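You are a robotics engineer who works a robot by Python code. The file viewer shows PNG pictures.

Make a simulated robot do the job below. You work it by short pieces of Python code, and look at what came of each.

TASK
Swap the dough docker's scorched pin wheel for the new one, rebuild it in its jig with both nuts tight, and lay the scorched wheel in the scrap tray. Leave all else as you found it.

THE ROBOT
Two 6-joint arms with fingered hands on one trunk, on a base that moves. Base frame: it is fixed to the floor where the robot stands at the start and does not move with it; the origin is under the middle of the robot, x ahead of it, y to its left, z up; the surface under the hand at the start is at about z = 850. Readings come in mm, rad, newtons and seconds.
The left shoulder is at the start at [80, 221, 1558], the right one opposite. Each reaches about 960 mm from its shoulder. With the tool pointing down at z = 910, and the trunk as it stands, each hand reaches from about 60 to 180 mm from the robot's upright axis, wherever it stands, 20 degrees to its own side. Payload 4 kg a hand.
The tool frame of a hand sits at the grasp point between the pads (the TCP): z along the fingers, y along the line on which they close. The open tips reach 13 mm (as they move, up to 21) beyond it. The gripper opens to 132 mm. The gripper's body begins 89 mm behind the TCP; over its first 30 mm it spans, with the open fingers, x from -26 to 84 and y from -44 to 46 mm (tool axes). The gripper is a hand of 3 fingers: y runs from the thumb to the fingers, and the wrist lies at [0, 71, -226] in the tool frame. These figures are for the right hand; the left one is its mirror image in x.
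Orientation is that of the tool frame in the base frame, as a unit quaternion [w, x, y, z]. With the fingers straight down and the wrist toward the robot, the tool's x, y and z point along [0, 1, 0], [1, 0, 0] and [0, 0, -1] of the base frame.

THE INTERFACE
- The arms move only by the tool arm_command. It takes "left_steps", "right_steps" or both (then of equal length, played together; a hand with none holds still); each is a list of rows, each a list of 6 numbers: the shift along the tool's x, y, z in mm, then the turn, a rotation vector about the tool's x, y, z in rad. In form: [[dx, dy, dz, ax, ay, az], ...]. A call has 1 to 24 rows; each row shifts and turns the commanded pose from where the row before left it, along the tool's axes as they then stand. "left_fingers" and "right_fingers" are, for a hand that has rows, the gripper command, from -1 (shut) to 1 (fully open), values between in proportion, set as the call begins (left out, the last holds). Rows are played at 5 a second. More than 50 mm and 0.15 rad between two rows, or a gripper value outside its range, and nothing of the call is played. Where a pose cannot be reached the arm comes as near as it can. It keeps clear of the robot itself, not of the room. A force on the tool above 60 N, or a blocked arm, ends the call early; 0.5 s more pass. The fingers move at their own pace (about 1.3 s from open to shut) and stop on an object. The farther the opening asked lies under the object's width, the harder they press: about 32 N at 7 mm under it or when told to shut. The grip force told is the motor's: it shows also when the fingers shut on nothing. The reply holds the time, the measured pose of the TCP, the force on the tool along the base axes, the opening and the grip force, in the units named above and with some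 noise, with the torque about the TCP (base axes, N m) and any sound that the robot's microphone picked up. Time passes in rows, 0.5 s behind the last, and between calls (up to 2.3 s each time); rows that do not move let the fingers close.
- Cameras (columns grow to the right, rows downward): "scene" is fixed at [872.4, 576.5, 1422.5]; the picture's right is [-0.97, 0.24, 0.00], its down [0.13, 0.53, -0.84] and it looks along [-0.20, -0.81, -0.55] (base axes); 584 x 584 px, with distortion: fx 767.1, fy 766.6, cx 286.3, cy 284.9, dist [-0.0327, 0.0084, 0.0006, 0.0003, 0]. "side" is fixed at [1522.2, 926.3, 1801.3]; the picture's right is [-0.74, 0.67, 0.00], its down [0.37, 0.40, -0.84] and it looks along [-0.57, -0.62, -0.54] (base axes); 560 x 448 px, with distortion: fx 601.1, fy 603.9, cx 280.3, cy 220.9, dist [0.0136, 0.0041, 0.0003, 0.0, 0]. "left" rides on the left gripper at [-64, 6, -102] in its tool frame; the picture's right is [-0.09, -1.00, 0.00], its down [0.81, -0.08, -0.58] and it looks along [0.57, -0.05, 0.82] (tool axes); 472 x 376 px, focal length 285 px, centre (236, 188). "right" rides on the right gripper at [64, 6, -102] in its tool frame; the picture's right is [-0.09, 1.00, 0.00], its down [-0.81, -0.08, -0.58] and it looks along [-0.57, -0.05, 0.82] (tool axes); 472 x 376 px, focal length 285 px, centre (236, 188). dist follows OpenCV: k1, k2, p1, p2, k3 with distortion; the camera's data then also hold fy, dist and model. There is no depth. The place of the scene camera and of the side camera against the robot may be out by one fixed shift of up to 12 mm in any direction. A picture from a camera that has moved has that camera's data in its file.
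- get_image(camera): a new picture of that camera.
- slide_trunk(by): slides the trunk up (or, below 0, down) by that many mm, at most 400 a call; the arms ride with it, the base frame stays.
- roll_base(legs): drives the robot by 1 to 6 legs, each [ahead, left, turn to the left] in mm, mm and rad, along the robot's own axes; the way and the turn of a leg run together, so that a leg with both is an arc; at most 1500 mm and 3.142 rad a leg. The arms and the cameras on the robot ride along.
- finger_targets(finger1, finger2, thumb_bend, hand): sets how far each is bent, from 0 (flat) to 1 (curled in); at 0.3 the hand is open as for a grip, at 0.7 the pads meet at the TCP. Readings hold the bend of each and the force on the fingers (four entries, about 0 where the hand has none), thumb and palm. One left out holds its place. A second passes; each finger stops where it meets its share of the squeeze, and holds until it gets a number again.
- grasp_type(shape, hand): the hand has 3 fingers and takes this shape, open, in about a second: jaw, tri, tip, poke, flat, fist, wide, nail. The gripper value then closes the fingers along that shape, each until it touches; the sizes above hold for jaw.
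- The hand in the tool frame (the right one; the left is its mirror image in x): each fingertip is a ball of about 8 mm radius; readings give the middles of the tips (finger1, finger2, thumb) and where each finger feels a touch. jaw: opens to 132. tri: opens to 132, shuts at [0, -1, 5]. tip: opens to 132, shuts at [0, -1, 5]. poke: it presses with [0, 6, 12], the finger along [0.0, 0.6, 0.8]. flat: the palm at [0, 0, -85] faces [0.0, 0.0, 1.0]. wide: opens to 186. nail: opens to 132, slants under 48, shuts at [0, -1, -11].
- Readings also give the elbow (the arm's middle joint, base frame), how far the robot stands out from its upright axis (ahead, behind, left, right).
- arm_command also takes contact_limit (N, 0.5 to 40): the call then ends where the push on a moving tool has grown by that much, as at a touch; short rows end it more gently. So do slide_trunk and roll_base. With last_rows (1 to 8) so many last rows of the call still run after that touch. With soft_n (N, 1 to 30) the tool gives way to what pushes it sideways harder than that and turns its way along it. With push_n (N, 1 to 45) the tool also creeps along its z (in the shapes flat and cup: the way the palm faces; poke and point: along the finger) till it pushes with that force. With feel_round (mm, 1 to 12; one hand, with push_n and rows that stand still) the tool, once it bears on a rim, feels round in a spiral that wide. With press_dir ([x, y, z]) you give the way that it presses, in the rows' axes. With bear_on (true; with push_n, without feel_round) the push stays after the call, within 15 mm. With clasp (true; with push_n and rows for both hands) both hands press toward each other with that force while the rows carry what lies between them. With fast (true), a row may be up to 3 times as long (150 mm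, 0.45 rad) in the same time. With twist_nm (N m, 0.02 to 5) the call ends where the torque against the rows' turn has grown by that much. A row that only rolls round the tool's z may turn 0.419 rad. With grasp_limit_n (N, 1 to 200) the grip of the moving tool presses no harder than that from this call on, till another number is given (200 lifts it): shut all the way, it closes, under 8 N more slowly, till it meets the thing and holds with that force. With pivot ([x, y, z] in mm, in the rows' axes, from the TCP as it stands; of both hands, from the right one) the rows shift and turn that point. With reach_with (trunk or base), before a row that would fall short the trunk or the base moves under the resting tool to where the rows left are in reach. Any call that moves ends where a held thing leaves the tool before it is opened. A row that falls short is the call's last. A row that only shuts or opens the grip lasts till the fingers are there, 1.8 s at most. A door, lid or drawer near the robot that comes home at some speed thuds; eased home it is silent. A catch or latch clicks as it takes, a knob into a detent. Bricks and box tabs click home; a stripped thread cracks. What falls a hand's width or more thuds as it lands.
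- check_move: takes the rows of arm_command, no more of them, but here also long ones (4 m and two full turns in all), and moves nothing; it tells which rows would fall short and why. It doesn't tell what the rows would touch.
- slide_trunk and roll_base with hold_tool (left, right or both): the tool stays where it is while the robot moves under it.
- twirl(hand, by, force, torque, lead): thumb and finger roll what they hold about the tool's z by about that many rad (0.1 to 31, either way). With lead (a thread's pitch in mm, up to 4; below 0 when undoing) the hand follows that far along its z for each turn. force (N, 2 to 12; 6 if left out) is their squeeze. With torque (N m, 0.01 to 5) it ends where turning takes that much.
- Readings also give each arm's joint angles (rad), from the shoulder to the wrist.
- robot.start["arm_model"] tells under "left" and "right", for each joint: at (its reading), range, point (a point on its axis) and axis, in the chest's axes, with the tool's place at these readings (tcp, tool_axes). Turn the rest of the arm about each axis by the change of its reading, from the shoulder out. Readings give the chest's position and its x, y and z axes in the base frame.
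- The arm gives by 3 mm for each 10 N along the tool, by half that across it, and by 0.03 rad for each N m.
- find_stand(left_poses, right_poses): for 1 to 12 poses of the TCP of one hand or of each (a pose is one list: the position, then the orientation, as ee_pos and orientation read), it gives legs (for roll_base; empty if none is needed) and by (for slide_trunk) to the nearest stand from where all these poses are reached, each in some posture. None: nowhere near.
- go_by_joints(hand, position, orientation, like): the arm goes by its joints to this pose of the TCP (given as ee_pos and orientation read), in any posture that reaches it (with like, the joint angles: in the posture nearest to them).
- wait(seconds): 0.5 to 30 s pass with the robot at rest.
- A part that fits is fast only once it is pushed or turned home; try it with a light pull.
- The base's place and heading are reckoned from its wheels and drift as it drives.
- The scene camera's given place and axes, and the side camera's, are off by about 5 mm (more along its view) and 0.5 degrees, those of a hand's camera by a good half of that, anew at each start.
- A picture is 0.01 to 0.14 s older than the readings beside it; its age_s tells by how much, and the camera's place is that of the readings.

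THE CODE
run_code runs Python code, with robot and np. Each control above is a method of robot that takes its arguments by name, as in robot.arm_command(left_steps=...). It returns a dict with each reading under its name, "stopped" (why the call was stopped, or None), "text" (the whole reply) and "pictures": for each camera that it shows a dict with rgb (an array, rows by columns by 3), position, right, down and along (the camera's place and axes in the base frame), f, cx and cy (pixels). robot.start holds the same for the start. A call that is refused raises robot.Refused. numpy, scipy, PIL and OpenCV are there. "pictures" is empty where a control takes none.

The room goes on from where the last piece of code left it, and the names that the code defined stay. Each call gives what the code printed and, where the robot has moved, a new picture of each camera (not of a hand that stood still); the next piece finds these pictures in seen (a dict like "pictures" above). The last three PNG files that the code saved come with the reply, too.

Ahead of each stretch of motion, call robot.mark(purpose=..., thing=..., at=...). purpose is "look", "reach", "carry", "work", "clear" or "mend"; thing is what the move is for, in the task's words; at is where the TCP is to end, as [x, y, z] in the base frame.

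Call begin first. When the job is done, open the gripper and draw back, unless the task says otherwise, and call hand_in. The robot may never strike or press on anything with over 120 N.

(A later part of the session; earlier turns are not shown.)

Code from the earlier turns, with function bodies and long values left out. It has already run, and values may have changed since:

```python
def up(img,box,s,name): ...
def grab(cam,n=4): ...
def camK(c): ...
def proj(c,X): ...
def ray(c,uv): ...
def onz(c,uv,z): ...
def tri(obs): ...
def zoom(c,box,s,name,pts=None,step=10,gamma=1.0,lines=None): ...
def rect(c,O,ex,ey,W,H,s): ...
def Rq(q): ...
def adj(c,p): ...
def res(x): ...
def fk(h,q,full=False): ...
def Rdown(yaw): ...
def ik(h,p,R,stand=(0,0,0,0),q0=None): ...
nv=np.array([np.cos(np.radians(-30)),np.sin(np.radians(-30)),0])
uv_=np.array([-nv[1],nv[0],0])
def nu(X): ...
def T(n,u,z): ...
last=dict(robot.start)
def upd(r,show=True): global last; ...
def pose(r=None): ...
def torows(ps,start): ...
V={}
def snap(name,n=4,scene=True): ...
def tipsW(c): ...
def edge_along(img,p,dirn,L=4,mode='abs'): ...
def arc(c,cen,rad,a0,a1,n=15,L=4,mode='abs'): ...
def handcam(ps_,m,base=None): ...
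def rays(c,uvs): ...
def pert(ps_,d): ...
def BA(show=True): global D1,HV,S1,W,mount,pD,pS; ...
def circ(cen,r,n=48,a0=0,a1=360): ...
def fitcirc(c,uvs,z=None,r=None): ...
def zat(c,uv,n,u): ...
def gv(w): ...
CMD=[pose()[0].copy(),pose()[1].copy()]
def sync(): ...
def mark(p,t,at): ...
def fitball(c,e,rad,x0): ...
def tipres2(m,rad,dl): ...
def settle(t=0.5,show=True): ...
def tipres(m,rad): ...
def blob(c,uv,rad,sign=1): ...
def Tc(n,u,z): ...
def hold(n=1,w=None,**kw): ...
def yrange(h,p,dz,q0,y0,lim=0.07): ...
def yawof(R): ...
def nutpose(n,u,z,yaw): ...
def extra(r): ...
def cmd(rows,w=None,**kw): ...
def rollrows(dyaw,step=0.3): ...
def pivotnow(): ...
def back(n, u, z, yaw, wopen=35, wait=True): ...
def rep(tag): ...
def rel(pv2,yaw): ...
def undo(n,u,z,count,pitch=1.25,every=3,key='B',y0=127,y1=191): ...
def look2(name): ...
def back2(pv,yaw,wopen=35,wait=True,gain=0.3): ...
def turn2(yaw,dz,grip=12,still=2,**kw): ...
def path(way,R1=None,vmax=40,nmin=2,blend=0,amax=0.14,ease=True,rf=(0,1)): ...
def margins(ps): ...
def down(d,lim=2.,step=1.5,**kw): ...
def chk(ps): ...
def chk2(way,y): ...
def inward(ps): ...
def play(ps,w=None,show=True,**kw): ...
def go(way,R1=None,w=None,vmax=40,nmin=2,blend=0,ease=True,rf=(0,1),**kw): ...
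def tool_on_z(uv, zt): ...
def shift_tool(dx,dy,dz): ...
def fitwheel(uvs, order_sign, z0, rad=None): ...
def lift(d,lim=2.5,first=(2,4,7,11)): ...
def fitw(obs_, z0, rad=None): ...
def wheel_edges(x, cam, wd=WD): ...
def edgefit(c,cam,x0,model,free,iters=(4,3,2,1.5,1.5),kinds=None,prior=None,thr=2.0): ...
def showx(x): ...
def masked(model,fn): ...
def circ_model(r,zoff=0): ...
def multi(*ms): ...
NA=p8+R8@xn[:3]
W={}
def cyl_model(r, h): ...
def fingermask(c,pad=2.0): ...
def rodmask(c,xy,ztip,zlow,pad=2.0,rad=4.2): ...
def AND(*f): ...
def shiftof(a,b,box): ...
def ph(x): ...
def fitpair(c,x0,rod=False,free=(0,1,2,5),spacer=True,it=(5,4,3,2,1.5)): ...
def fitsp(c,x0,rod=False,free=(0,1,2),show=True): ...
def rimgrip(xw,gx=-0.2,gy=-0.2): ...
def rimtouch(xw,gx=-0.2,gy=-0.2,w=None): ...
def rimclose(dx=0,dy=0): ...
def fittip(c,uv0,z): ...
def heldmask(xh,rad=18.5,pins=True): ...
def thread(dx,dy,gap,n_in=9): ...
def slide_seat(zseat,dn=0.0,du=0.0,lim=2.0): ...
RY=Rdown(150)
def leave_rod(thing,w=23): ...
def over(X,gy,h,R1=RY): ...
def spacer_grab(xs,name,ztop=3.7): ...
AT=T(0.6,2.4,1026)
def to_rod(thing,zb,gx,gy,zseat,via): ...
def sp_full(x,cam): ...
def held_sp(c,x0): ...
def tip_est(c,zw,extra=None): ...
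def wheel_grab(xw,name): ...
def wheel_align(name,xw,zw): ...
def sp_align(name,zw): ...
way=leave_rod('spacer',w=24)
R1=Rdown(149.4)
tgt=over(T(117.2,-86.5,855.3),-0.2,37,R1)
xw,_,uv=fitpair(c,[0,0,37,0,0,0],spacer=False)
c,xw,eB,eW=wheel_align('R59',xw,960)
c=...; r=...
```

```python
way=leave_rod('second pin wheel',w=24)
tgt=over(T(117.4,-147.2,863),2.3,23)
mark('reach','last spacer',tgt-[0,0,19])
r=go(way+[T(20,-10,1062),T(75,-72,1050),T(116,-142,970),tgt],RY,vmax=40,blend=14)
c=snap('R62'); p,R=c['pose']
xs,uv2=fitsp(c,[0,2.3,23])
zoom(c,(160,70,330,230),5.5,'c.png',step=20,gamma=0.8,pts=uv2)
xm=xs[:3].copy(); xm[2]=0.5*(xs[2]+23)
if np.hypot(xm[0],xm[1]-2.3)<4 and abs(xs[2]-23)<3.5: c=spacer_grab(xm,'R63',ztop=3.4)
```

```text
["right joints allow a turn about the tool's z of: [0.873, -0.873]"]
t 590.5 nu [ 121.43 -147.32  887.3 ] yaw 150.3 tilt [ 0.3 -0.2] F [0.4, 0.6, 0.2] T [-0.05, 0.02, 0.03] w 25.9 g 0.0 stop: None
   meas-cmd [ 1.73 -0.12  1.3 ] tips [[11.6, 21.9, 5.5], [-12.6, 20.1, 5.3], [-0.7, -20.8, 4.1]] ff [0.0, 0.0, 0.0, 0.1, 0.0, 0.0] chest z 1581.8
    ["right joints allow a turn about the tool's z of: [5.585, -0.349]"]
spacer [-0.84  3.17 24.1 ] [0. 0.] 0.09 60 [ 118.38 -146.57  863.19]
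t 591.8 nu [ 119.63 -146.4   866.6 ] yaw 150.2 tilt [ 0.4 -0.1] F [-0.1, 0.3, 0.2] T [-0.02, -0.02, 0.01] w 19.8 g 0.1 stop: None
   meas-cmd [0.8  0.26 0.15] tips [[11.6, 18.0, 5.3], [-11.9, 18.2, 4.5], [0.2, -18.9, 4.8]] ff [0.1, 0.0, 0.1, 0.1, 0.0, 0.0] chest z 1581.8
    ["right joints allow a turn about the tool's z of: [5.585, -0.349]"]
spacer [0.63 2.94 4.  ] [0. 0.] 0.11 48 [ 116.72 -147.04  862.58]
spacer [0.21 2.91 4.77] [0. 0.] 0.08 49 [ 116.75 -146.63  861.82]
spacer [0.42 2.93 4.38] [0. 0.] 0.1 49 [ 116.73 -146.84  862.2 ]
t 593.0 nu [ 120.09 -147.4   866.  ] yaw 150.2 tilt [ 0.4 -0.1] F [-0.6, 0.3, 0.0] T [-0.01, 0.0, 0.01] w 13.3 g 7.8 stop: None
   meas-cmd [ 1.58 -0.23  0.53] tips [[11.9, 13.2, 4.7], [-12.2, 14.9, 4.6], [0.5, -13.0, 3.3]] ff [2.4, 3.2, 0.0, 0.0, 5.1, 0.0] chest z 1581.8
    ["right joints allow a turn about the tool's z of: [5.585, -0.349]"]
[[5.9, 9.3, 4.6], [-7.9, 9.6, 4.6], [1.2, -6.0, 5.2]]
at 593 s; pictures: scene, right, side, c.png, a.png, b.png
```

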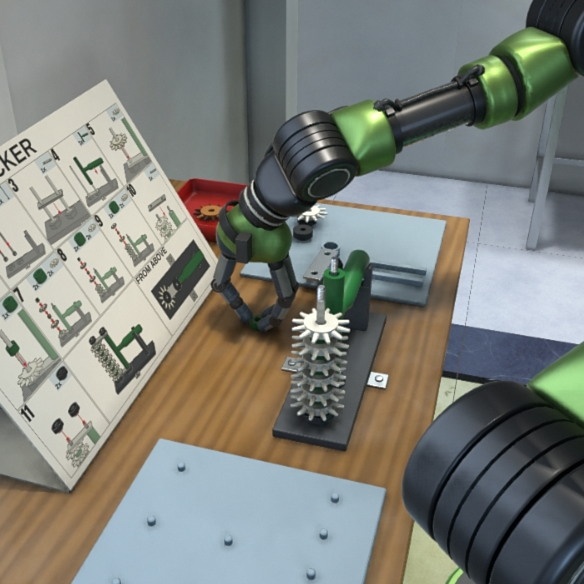

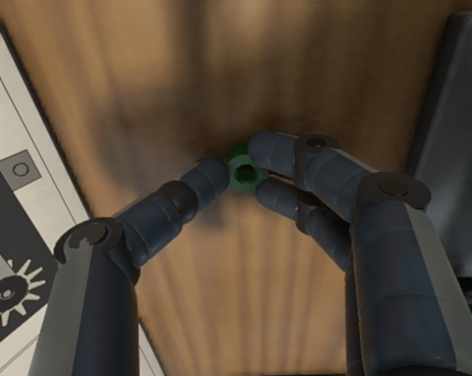

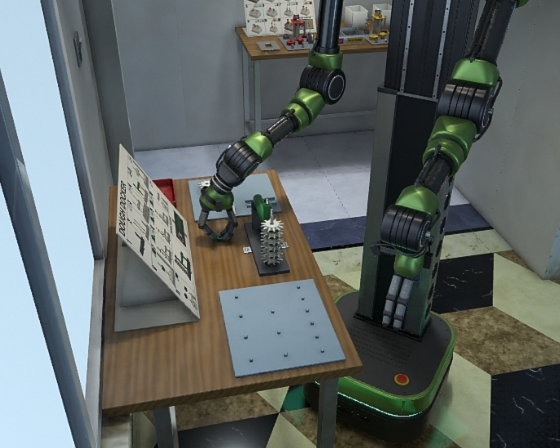

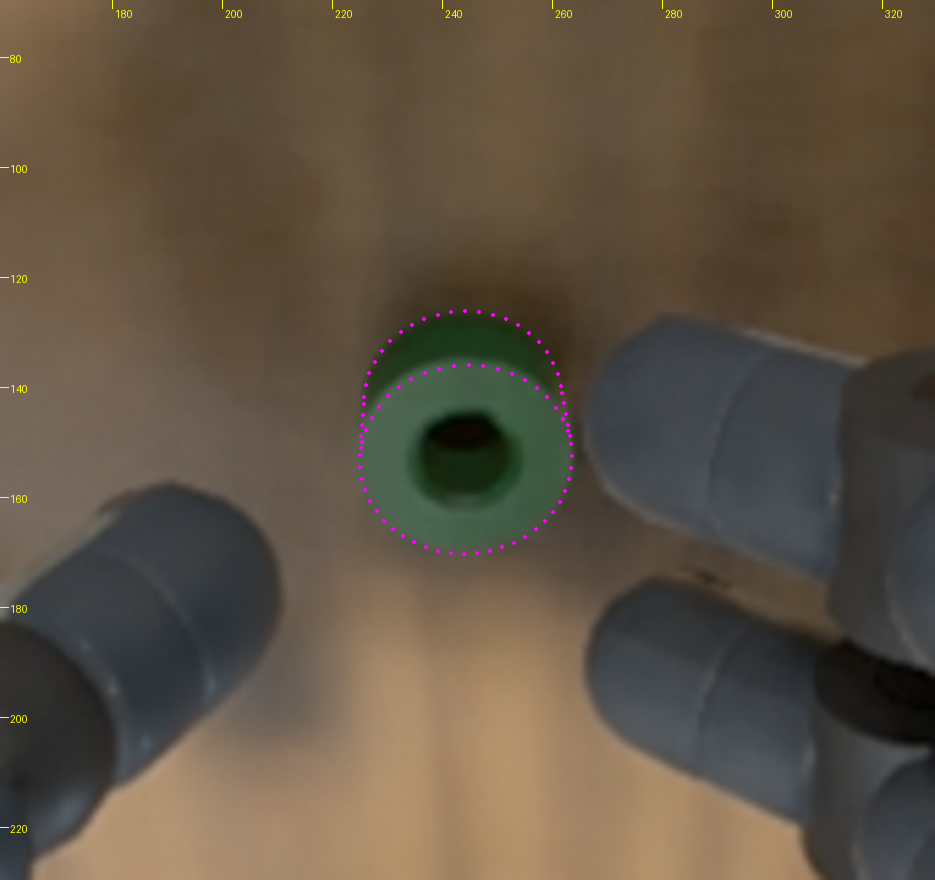

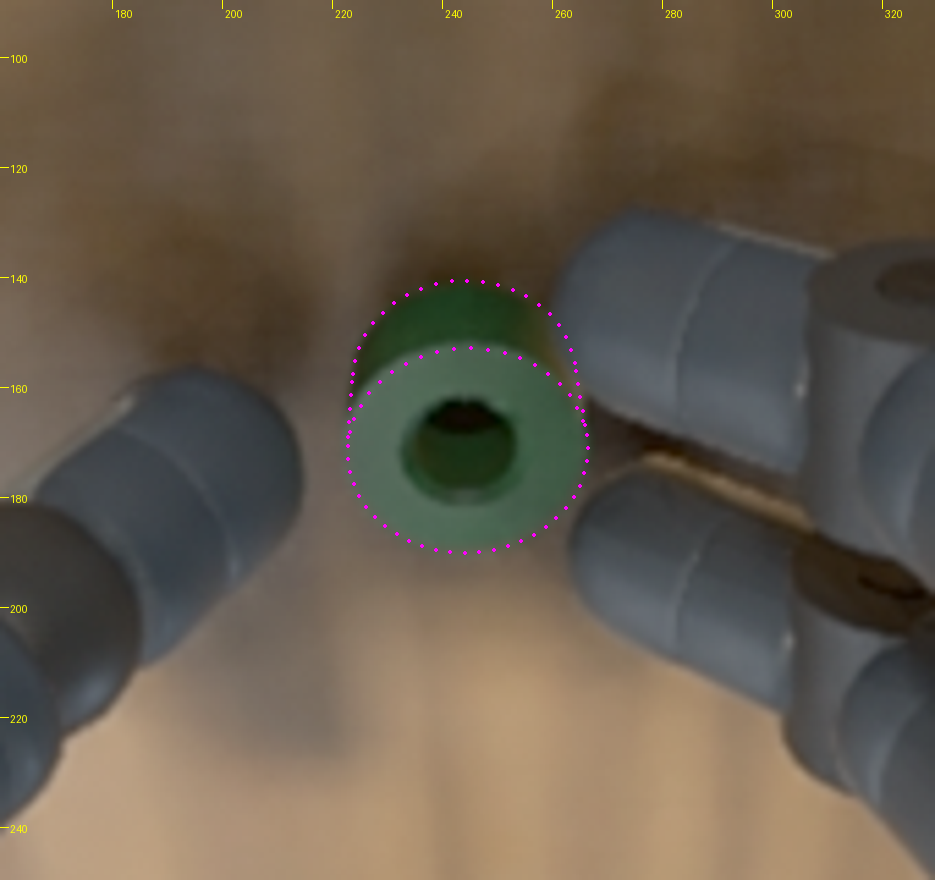

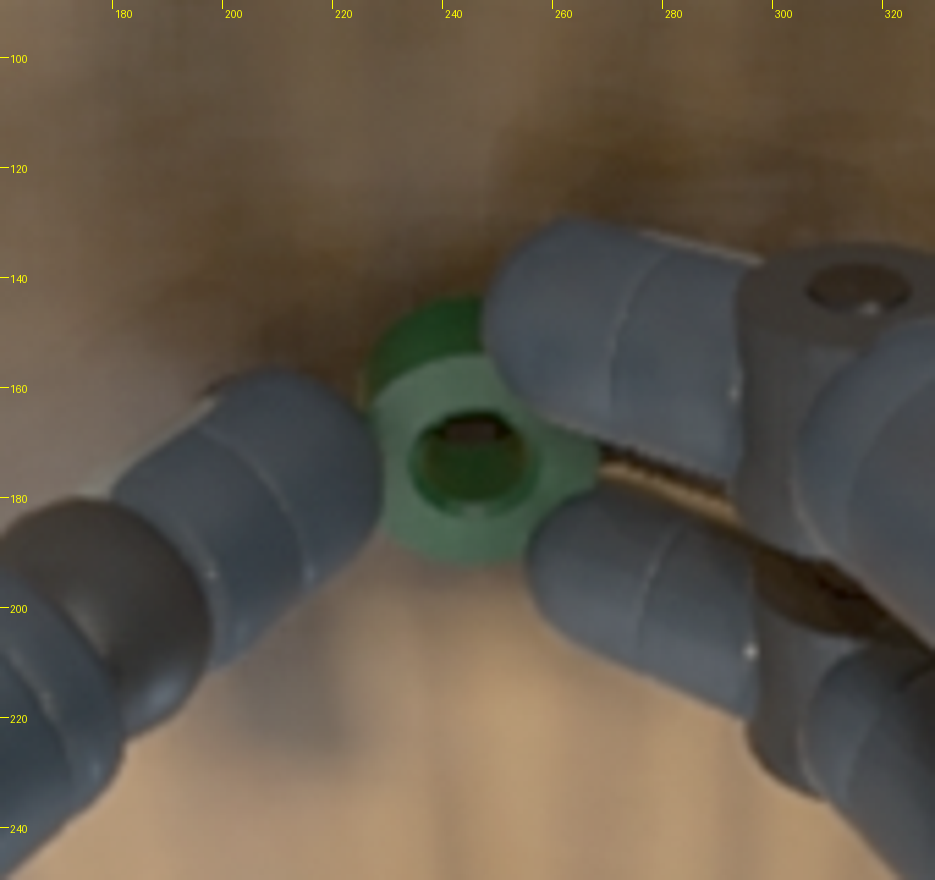

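```python
mark('carry','last spacer',T(3,2,999))
r=play([(CMD[0]+[0,0,z],CMD[1]) for z in (2,5,10)]); print(last.get('right_touch'))
c=snap('R64',scene=False); s=shiftof(V['R63g'],c,(232,160,260,188)); print(s)
if abs(s[1])<=0.75 and last['right_finger forces'][4]>3:
    r=to_rod('last spacer',15.9,-0.6,3.3,999,[T(115,-138,975),T(74,-66,1050)])
    c,bot,eB,eW=sp_align('R65',980)
```

```text
t 594.3 nu [ 120.73 -148.31  876.1 ] yaw 150.2 tilt [ 0.4 -0.1] F [-0.4, 0.5, 0.2] T [0.0, -0.04, 0.01] w 13.3 g 8.1 stop: None
   meas-cmd [ 2.21 -1.14  0.63] tips [[12.2, 13.3, 4.0], [-11.5, 13.8, 4.7], [0.5, -13.0, 3.3]] ff [2.4, 3.2, 0.0, 0.1, 5.0, 0.1] chest z 1581.8
    ["right joints allow a turn about the tool's z of: [5.585, -0.349]"]
[[6.1, 8.8, 4.6], [-8.4, 9.5, 4.8], [0.8, -6.0, 6.4]]
(-0.25, 0.25, 0.83)
t 597.6 nu [   3.27    0.73 1048.4 ] yaw 150.2 tilt [ 0.5 -0.1] F [0.2, -0.2, -0.3] T [0.01, 0.0, 0.01] w 12.8 g 8.3 stop: None
   meas-cmd [-0.63 -1.07  1.  ] tips [[11.9, 12.5, 5.0], [-12.4, 14.1, 3.9], [0.5, -13.0, 3.3]] ff [2.4, 3.6, 0.0, 0.0, 4.5, 0.1] chest z 1581.8
    ["right joints allow a turn about the tool's z of: [0.698, -0.873]"]
held spacer [-0.06  3.08  3.7 ] [-5.8  0.7] 0.13 73 bottom [ 0.08  4.29 15.64]
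from B [-2.21  2.9  22.28] 0.08  stack wheel [-2.23  4.05 68.37] 0.14 48
at 598 s; pictures: scene, right, side, a.png, b.png
```

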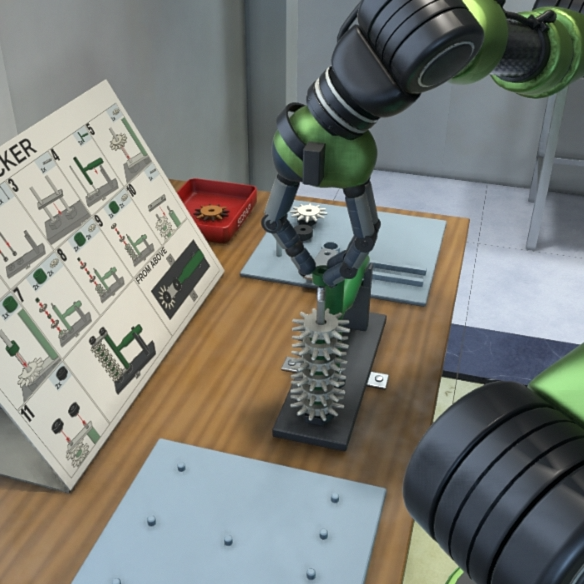

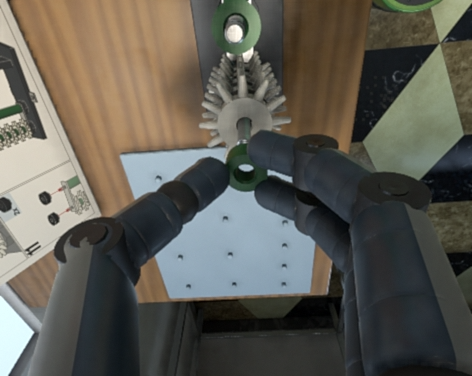

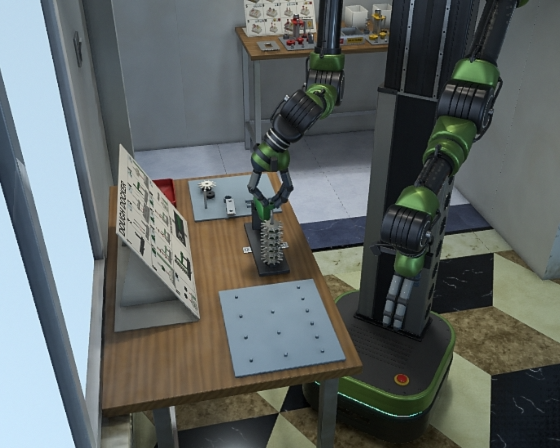

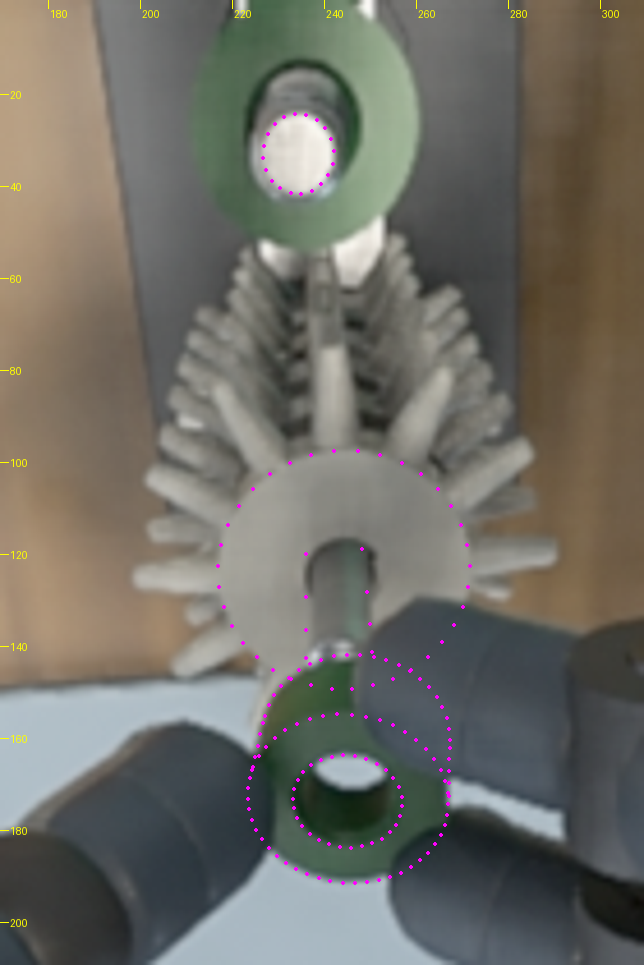

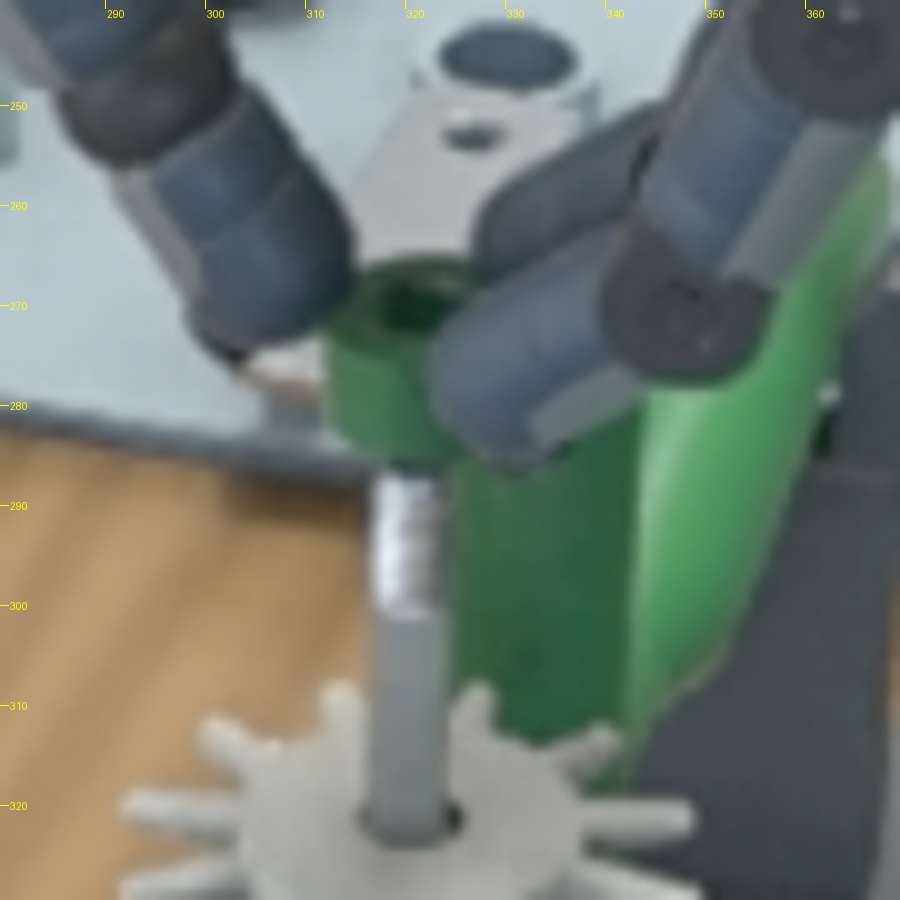

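```python
r=thread(-1.3,-0.6,5.0,n_in=13)
c=snap('R66')
zoom(c,(160,90,330,250),5.5,'a.png',step=20,gamma=0.8)
if not r['stopped'] and np.hypot(*last['right_ft_force'][:2])<2 and last['right_finger forces'][4]>2:
    r=slide_seat(1000.5,0.3,0,lim=1.7); print(last.get('right_touch'))
    c=snap('R67')
zoom(c['S'],(270,250,380,380),7,'b.png',step=20,gamma=0.7)
```

```text
t 600.4 nu [   3.99    2.88 1030.6 ] yaw 150.2 tilt [ 0.4 -0.1] F [0.1, -0.1, 0.6] T [-0.02, 0.01, -0.02] w 12.7 g 8.9 stop: None
   meas-cmd [-0.51 -0.22 -0.3 ] tips [[11.9, 12.5, 5.0], [-12.4, 14.1, 3.9], [0.5, -13.0, 3.3]] ff [2.4, 3.6, 0.0, 0.0, 4.5, 0.0] chest z 1581.8
    ["right joints allow a turn about the tool's z of: [0.873, -0.873]"]
t 603.1 nu [   4.49    0.63 1000.5 ] yaw 150.2 tilt [ 0.4 -0.1] F [-0.2, -0.9, 0.6] T [-0.03, 0.01, 0.01] w 12.0 g 8.2 stop: stopped in row 11 (right hand): the force on the tool changed by as much as was asked; the commanded pose now lies on the row's line, as far along as the tool got
   meas-cmd [0. 0. 0.] tips [[11.9, 12.5, 5.0], [-12.4, 14.1, 3.9], [0.2, -11.7, 2.8]] ff [2.5, 3.6, 0.0, 0.1, 4.7, 0.0] chest z 1581.8
    ["right joints allow a turn about the tool's z of: [0.873, -0.873]", "stopped in row 11 (right hand): the force on the tool changed by as much as was asked; the commanded pose now lies on the row's line, as far along as the tool got"]
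[[6.9, 7.7, 6.3], [-7.8, 8.5, 4.7], [0.4, -6.4, 6.5]]
at 603 s; pictures: scene, right, side, a.png, b.png
```

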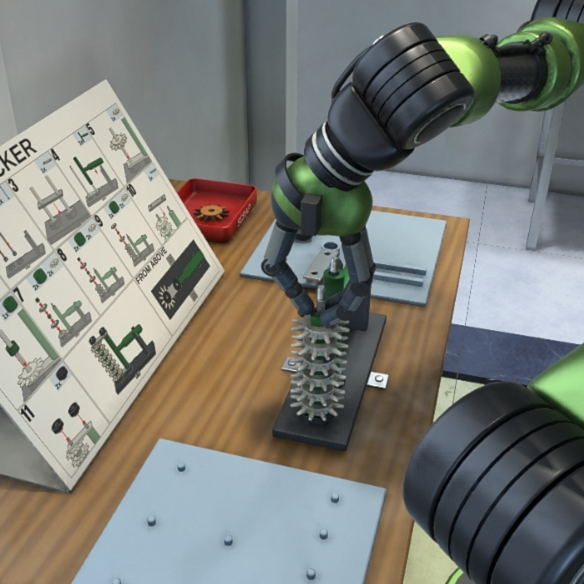

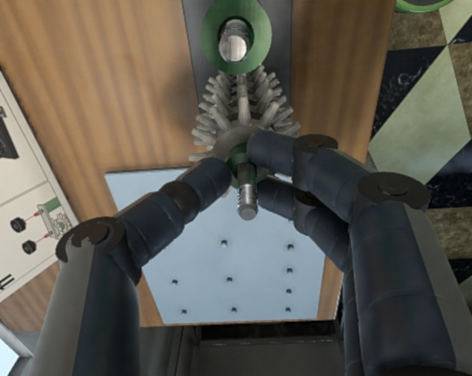

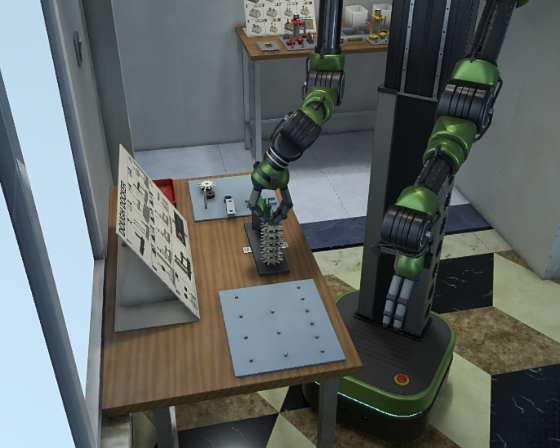

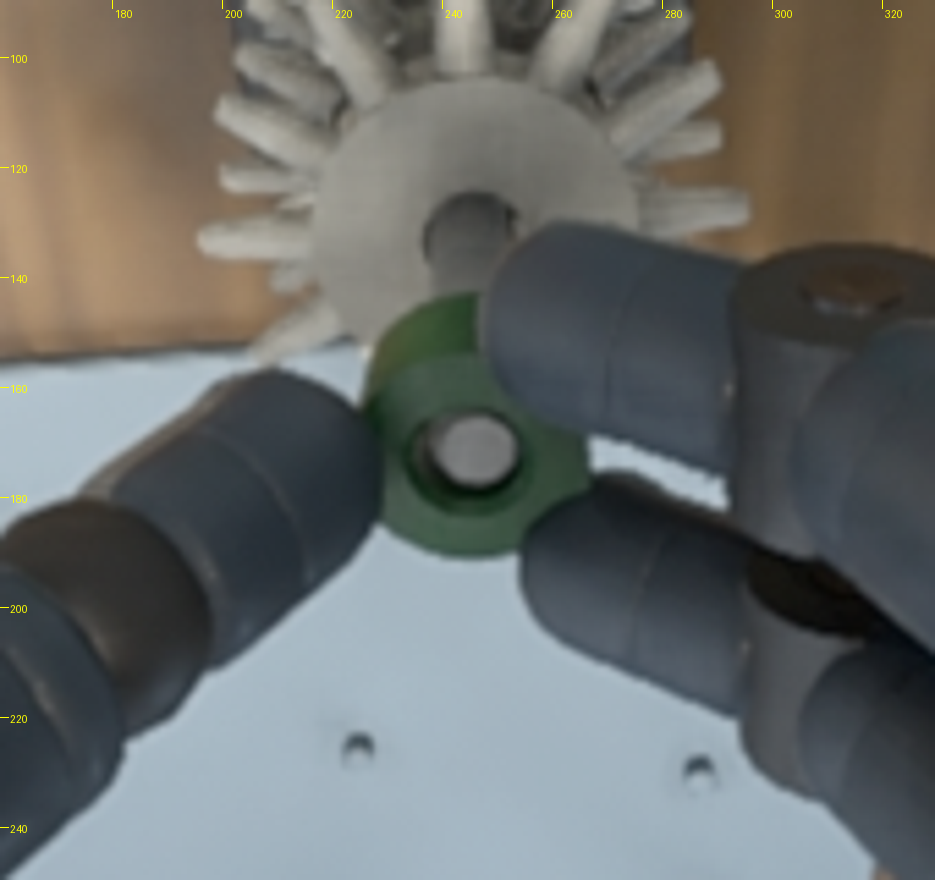

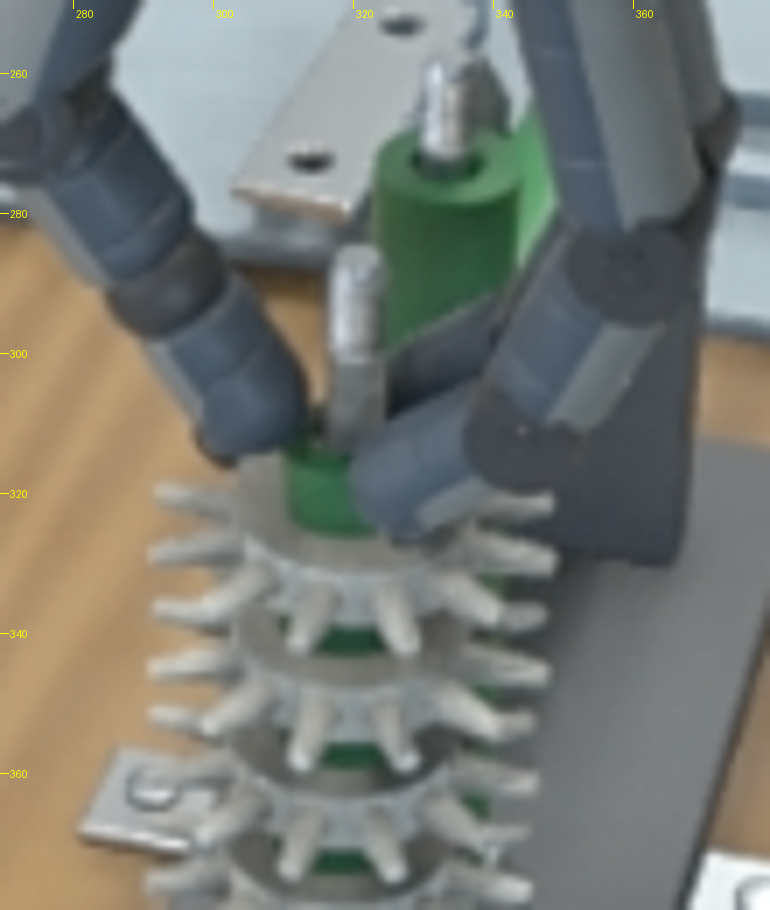

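```python
way=leave_rod('last spacer',w=24)
R1=Rdown(130.4); tgt=over(W['W1'][0],-0.2,36,R1)
mark('reach','top pin wheel',tgt-[0,0,19])
r=go(way+[T(18,-12,1060),T(70,-110,1056),T(135,-290,990),tgt+[0,0,25],tgt],R1,vmax=42,blend=18,rf=(0.1,.6))
c=snap('R68'); p,R=c['pose']
xw,_,uv=fitpair(c,[0,0,36,0,0,0],spacer=False)
zoom(c,(160,70,330,230),5.5,'a.png',step=20,gamma=0.8,pts=uv)
zoom(c['S'],(270,250,380,430),5.5,'c.png',step=20,gamma=0.7)
```

```text
["right joints allow a turn about the tool's z of: [0.873, -0.873]"]
t 608.6 nu [ 121.88 -412.3   914.5 ] yaw 130.3 tilt [-0.1 -0.1] F [-0.7, 0.1, 0.2] T [-0.01, 0.0, 0.01] w 24.1 g 0.0 stop: None
   meas-cmd [-0.94  1.87  0.87] tips [[11.7, 19.4, 4.8], [-12.0, 20.2, 4.7], [-0.2, -21.2, 3.7]] ff [0.0, 0.1, 0.1, 0.0, 0.1, 0.1] chest z 1581.9
    ["right joints allow a turn about the tool's z of: [2.094, 0.0]"]
wheel (array([ 1.01, -0.13, 37.03]), array([0., 0.]), np.float64(0.0)) 0.25 135 [ 121.61 -413.35  877.47]
at 609 s; pictures: scene, right, side, a.png, c.png
```

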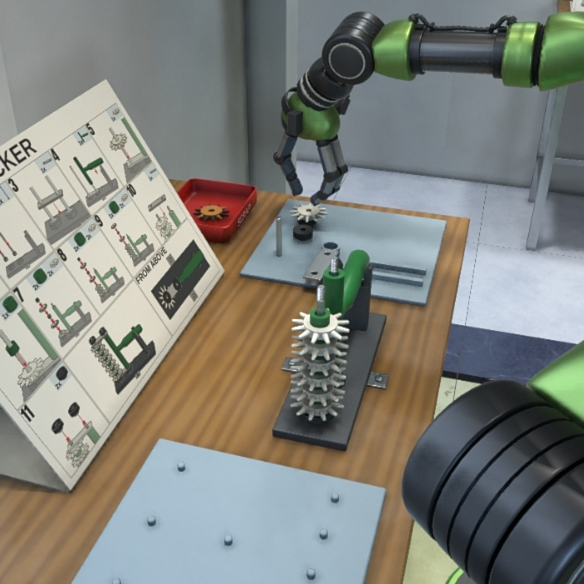

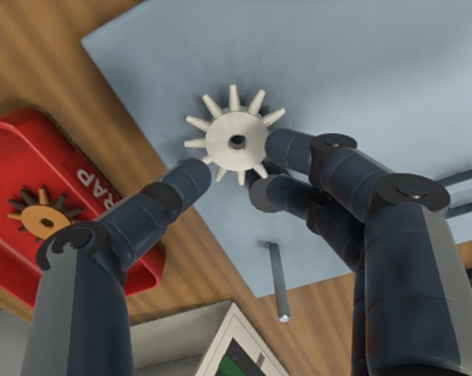

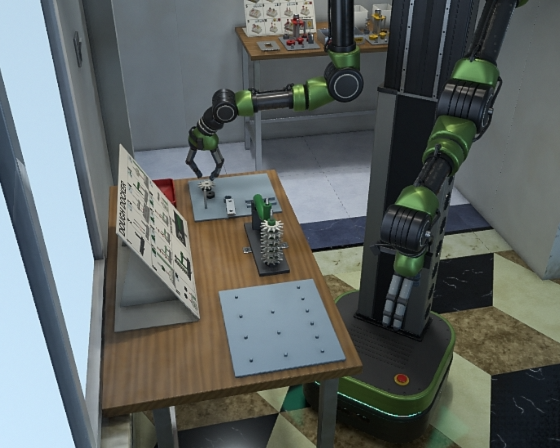

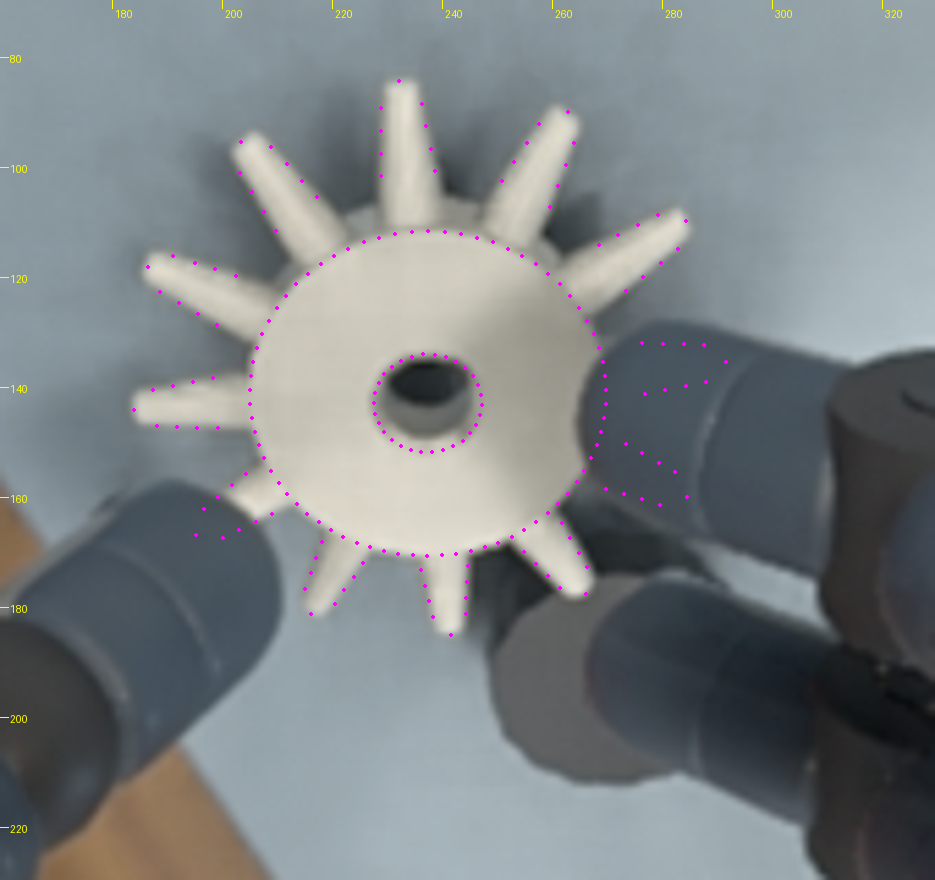

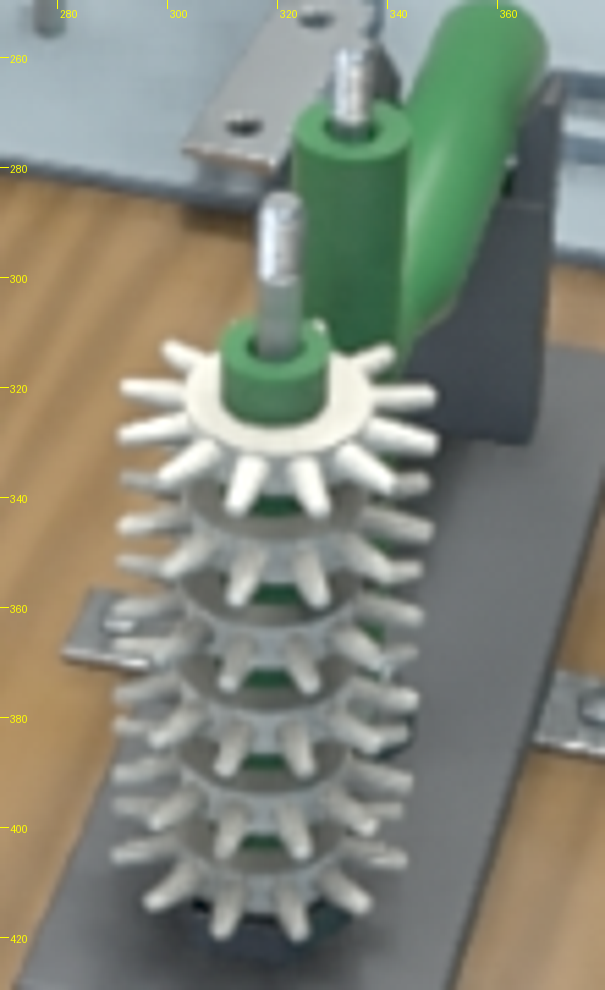

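```python
xw[0]-=0.3
xw=wheel_grab(xw,'R69')
c=V['R69g']; q=proj(c['S'],np.array([NA]))[0]
zoom(c['S'],(int(q[0])-50,int(q[1])-60,int(q[0])+50,int(q[1])+40),8,'a.png',step=20,gamma=0.7)
```

```text
t 611.1 nu [ 122.16 -412.6   893.5 ] yaw 130.3 tilt [-0.1 -0.2] F [0.8, 0.5, 0.8] T [0.01, 0.01, -0.05] w 22.5 g 0.1 stop: stopped in row 10 (right hand): the force on the tool changed by as much as was asked; the commanded pose now lies on the row's line, as far along as the tool got
   meas-cmd [0. 0. 0.] tips [[12.3, 18.9, 5.4], [-11.8, 19.2, 5.2], [0.2, -20.4, 4.1]] ff [0.0, 0.0, 0.0, 0.0, 0.2, 0.0] chest z 1581.9
    ["right joints allow a turn about the tool's z of: [2.269, 0.0]", "stopped in row 10 (right hand): the force on the tool changed by as much as was asked; the commanded pose now lies on the row's line, as far along as the tool got"]
wheel (array([ 0.57, -0.62, 16.35]), array([0., 0.]), np.float64(29.9)) 0.22 93 [ 122.52 -413.39  877.15]
t 612.1 nu [ 122.16 -412.6   895.  ] yaw 130.3 tilt [ 0.  -0.2] F [-0.7, -0.2, 3.2] T [-0.03, 0.02, 0.04] w 12.6 g 5.8 stop: None
   meas-cmd [-0.07  0.43  2.1 ] tips [[11.8, 15.7, 5.4], [-11.9, 16.2, 5.7], [-0.1, -15.7, 3.9]] ff [3.2, 3.0, 0.1, 0.0, 5.6, 0.0] chest z 1581.9
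    ["right joints allow a turn about the tool's z of: [2.269, 0.0]"]
[[7.1, 15.1, 15.6], [-6.9, 14.6, 14.9], [0.0, -17.2, 15.5]]
wheel (array([ 0.54,  0.68, 17.17]), array([0., 0.]), np.float64(29.4)) 0.33 79 [ 121.35 -412.93  877.83]
at 612 s; pictures: scene, right, side, b.png, a.png
```

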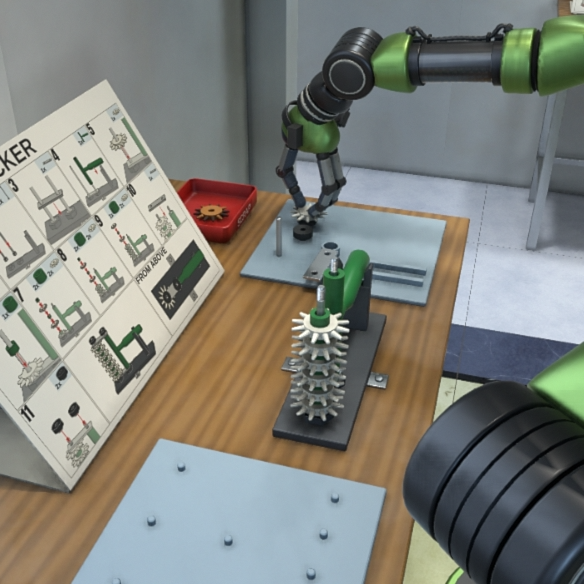

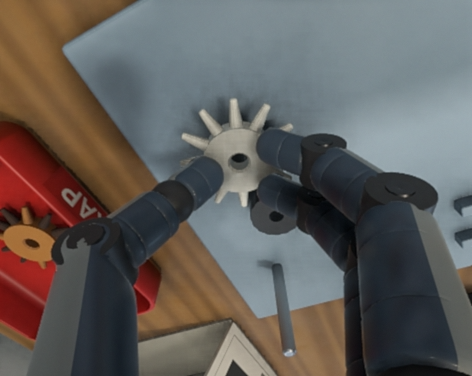

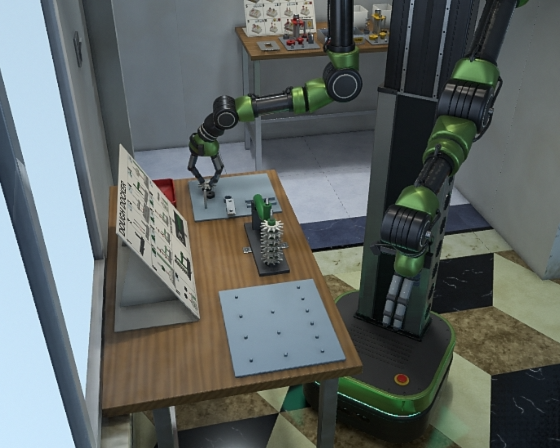

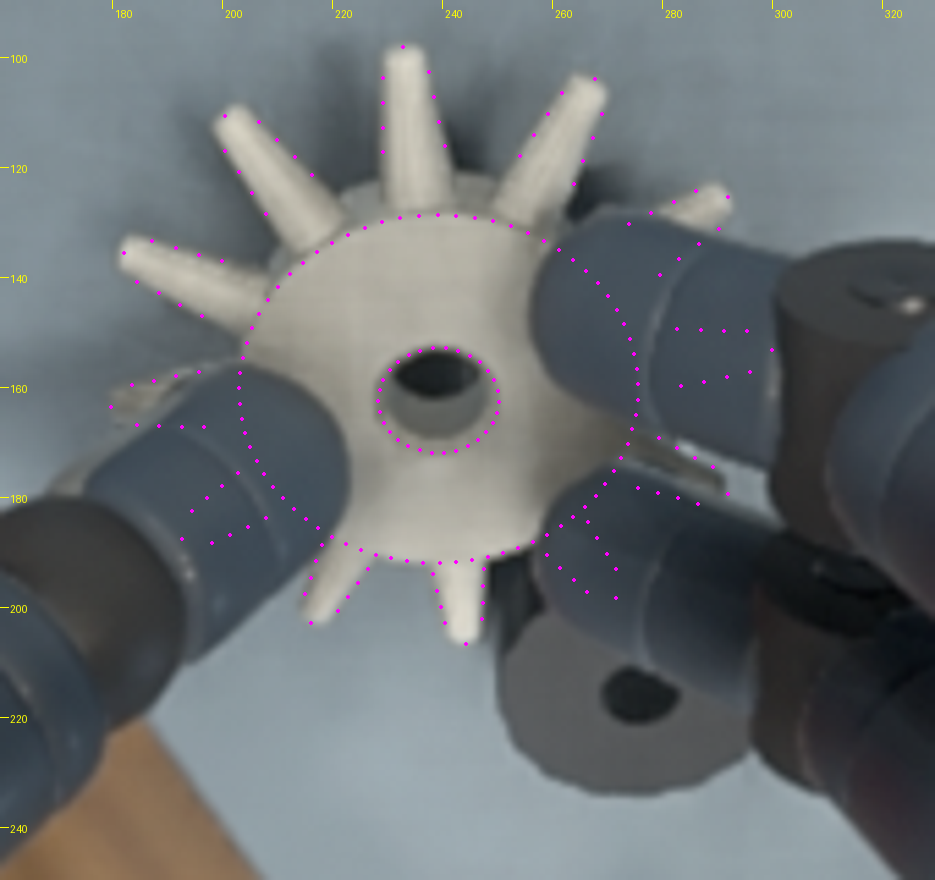

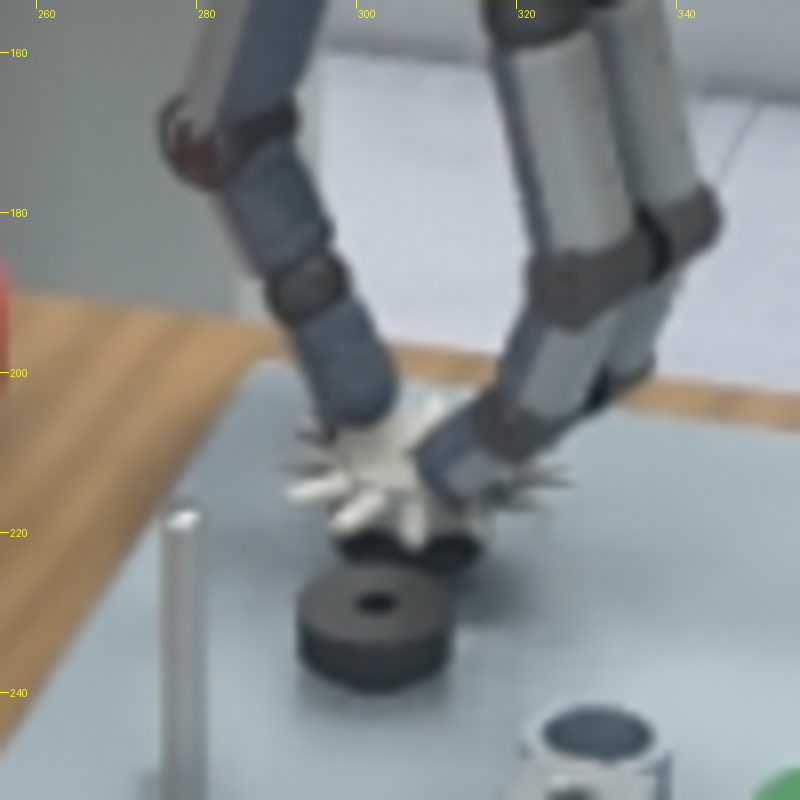

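```python
mark('carry','top pin wheel',T(1,2.4,1017))
r=play([(CMD[0]+[0,0,z],CMD[1]) for z in (2,5,10)])
assert last['right_width']>10 and last['right_finger forces'][4]>3
tgt=AT+[0,0,21.2+5.5]-RY@np.array([0.3,0.5,0])
r=go([CMD[0]+[0,0,35],T(135,-290,1000),T(72,-105,1062),tgt+12*nv-8*uv_+[0,0,9],tgt+[0,0,7],tgt],RY,vmax=34,blend=14,rf=(0.45,0.9))
xw[2]=17.2
c,xw,eB,eW=wheel_align('R70',xw,980)
```

```text
t 613.2 nu [ 122.33 -413.88  903.2 ] yaw 130.3 tilt [ 0.  -0.2] F [0.5, 0.0, 0.2] T [0.02, 0.03, 0.02] w 13.0 g 5.8 stop: None
   meas-cmd [ 0.1  -0.86  0.3 ] tips [[11.8, 15.7, 5.4], [-11.9, 16.2, 5.7], [-0.1, -15.7, 3.9]] ff [3.4, 3.3, 0.0, 0.1, 6.3, 0.0] chest z 1581.9
    ["right joints allow a turn about the tool's z of: [2.269, 0.0]"]
t 617.7 nu [   1.65    2.34 1053.9 ] yaw 149.6 tilt [0.3 0.2] F [0.5, 0.6, -0.7] T [0.0, 0.01, 0.02] w 13.0 g 5.3 stop: None
   meas-cmd [ 0.55 -0.36  1.2 ] tips [[11.8, 15.7, 5.4], [-11.9, 16.2, 5.7], [-0.1, -15.7, 3.9]] ff [3.1, 2.8, 0.0, 0.0, 5.4, 0.0] chest z 1581.0
    ["right joints allow a turn about the tool's z of: [0.698, -0.873]"]
wheel (array([ 0.53,  0.45, 17.2 ]), array([-0.2, -0.4]), np.float64(29.6)) 0.17 78 [   1.28    1.89 1036.7 ]
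from B [-2.15  1.08 28.13] 0.11  stack wheel [-1.34  1.8  73.9 ] 0.22 19
at 618 s; pictures: scene, right, side, a.png, b.png
```

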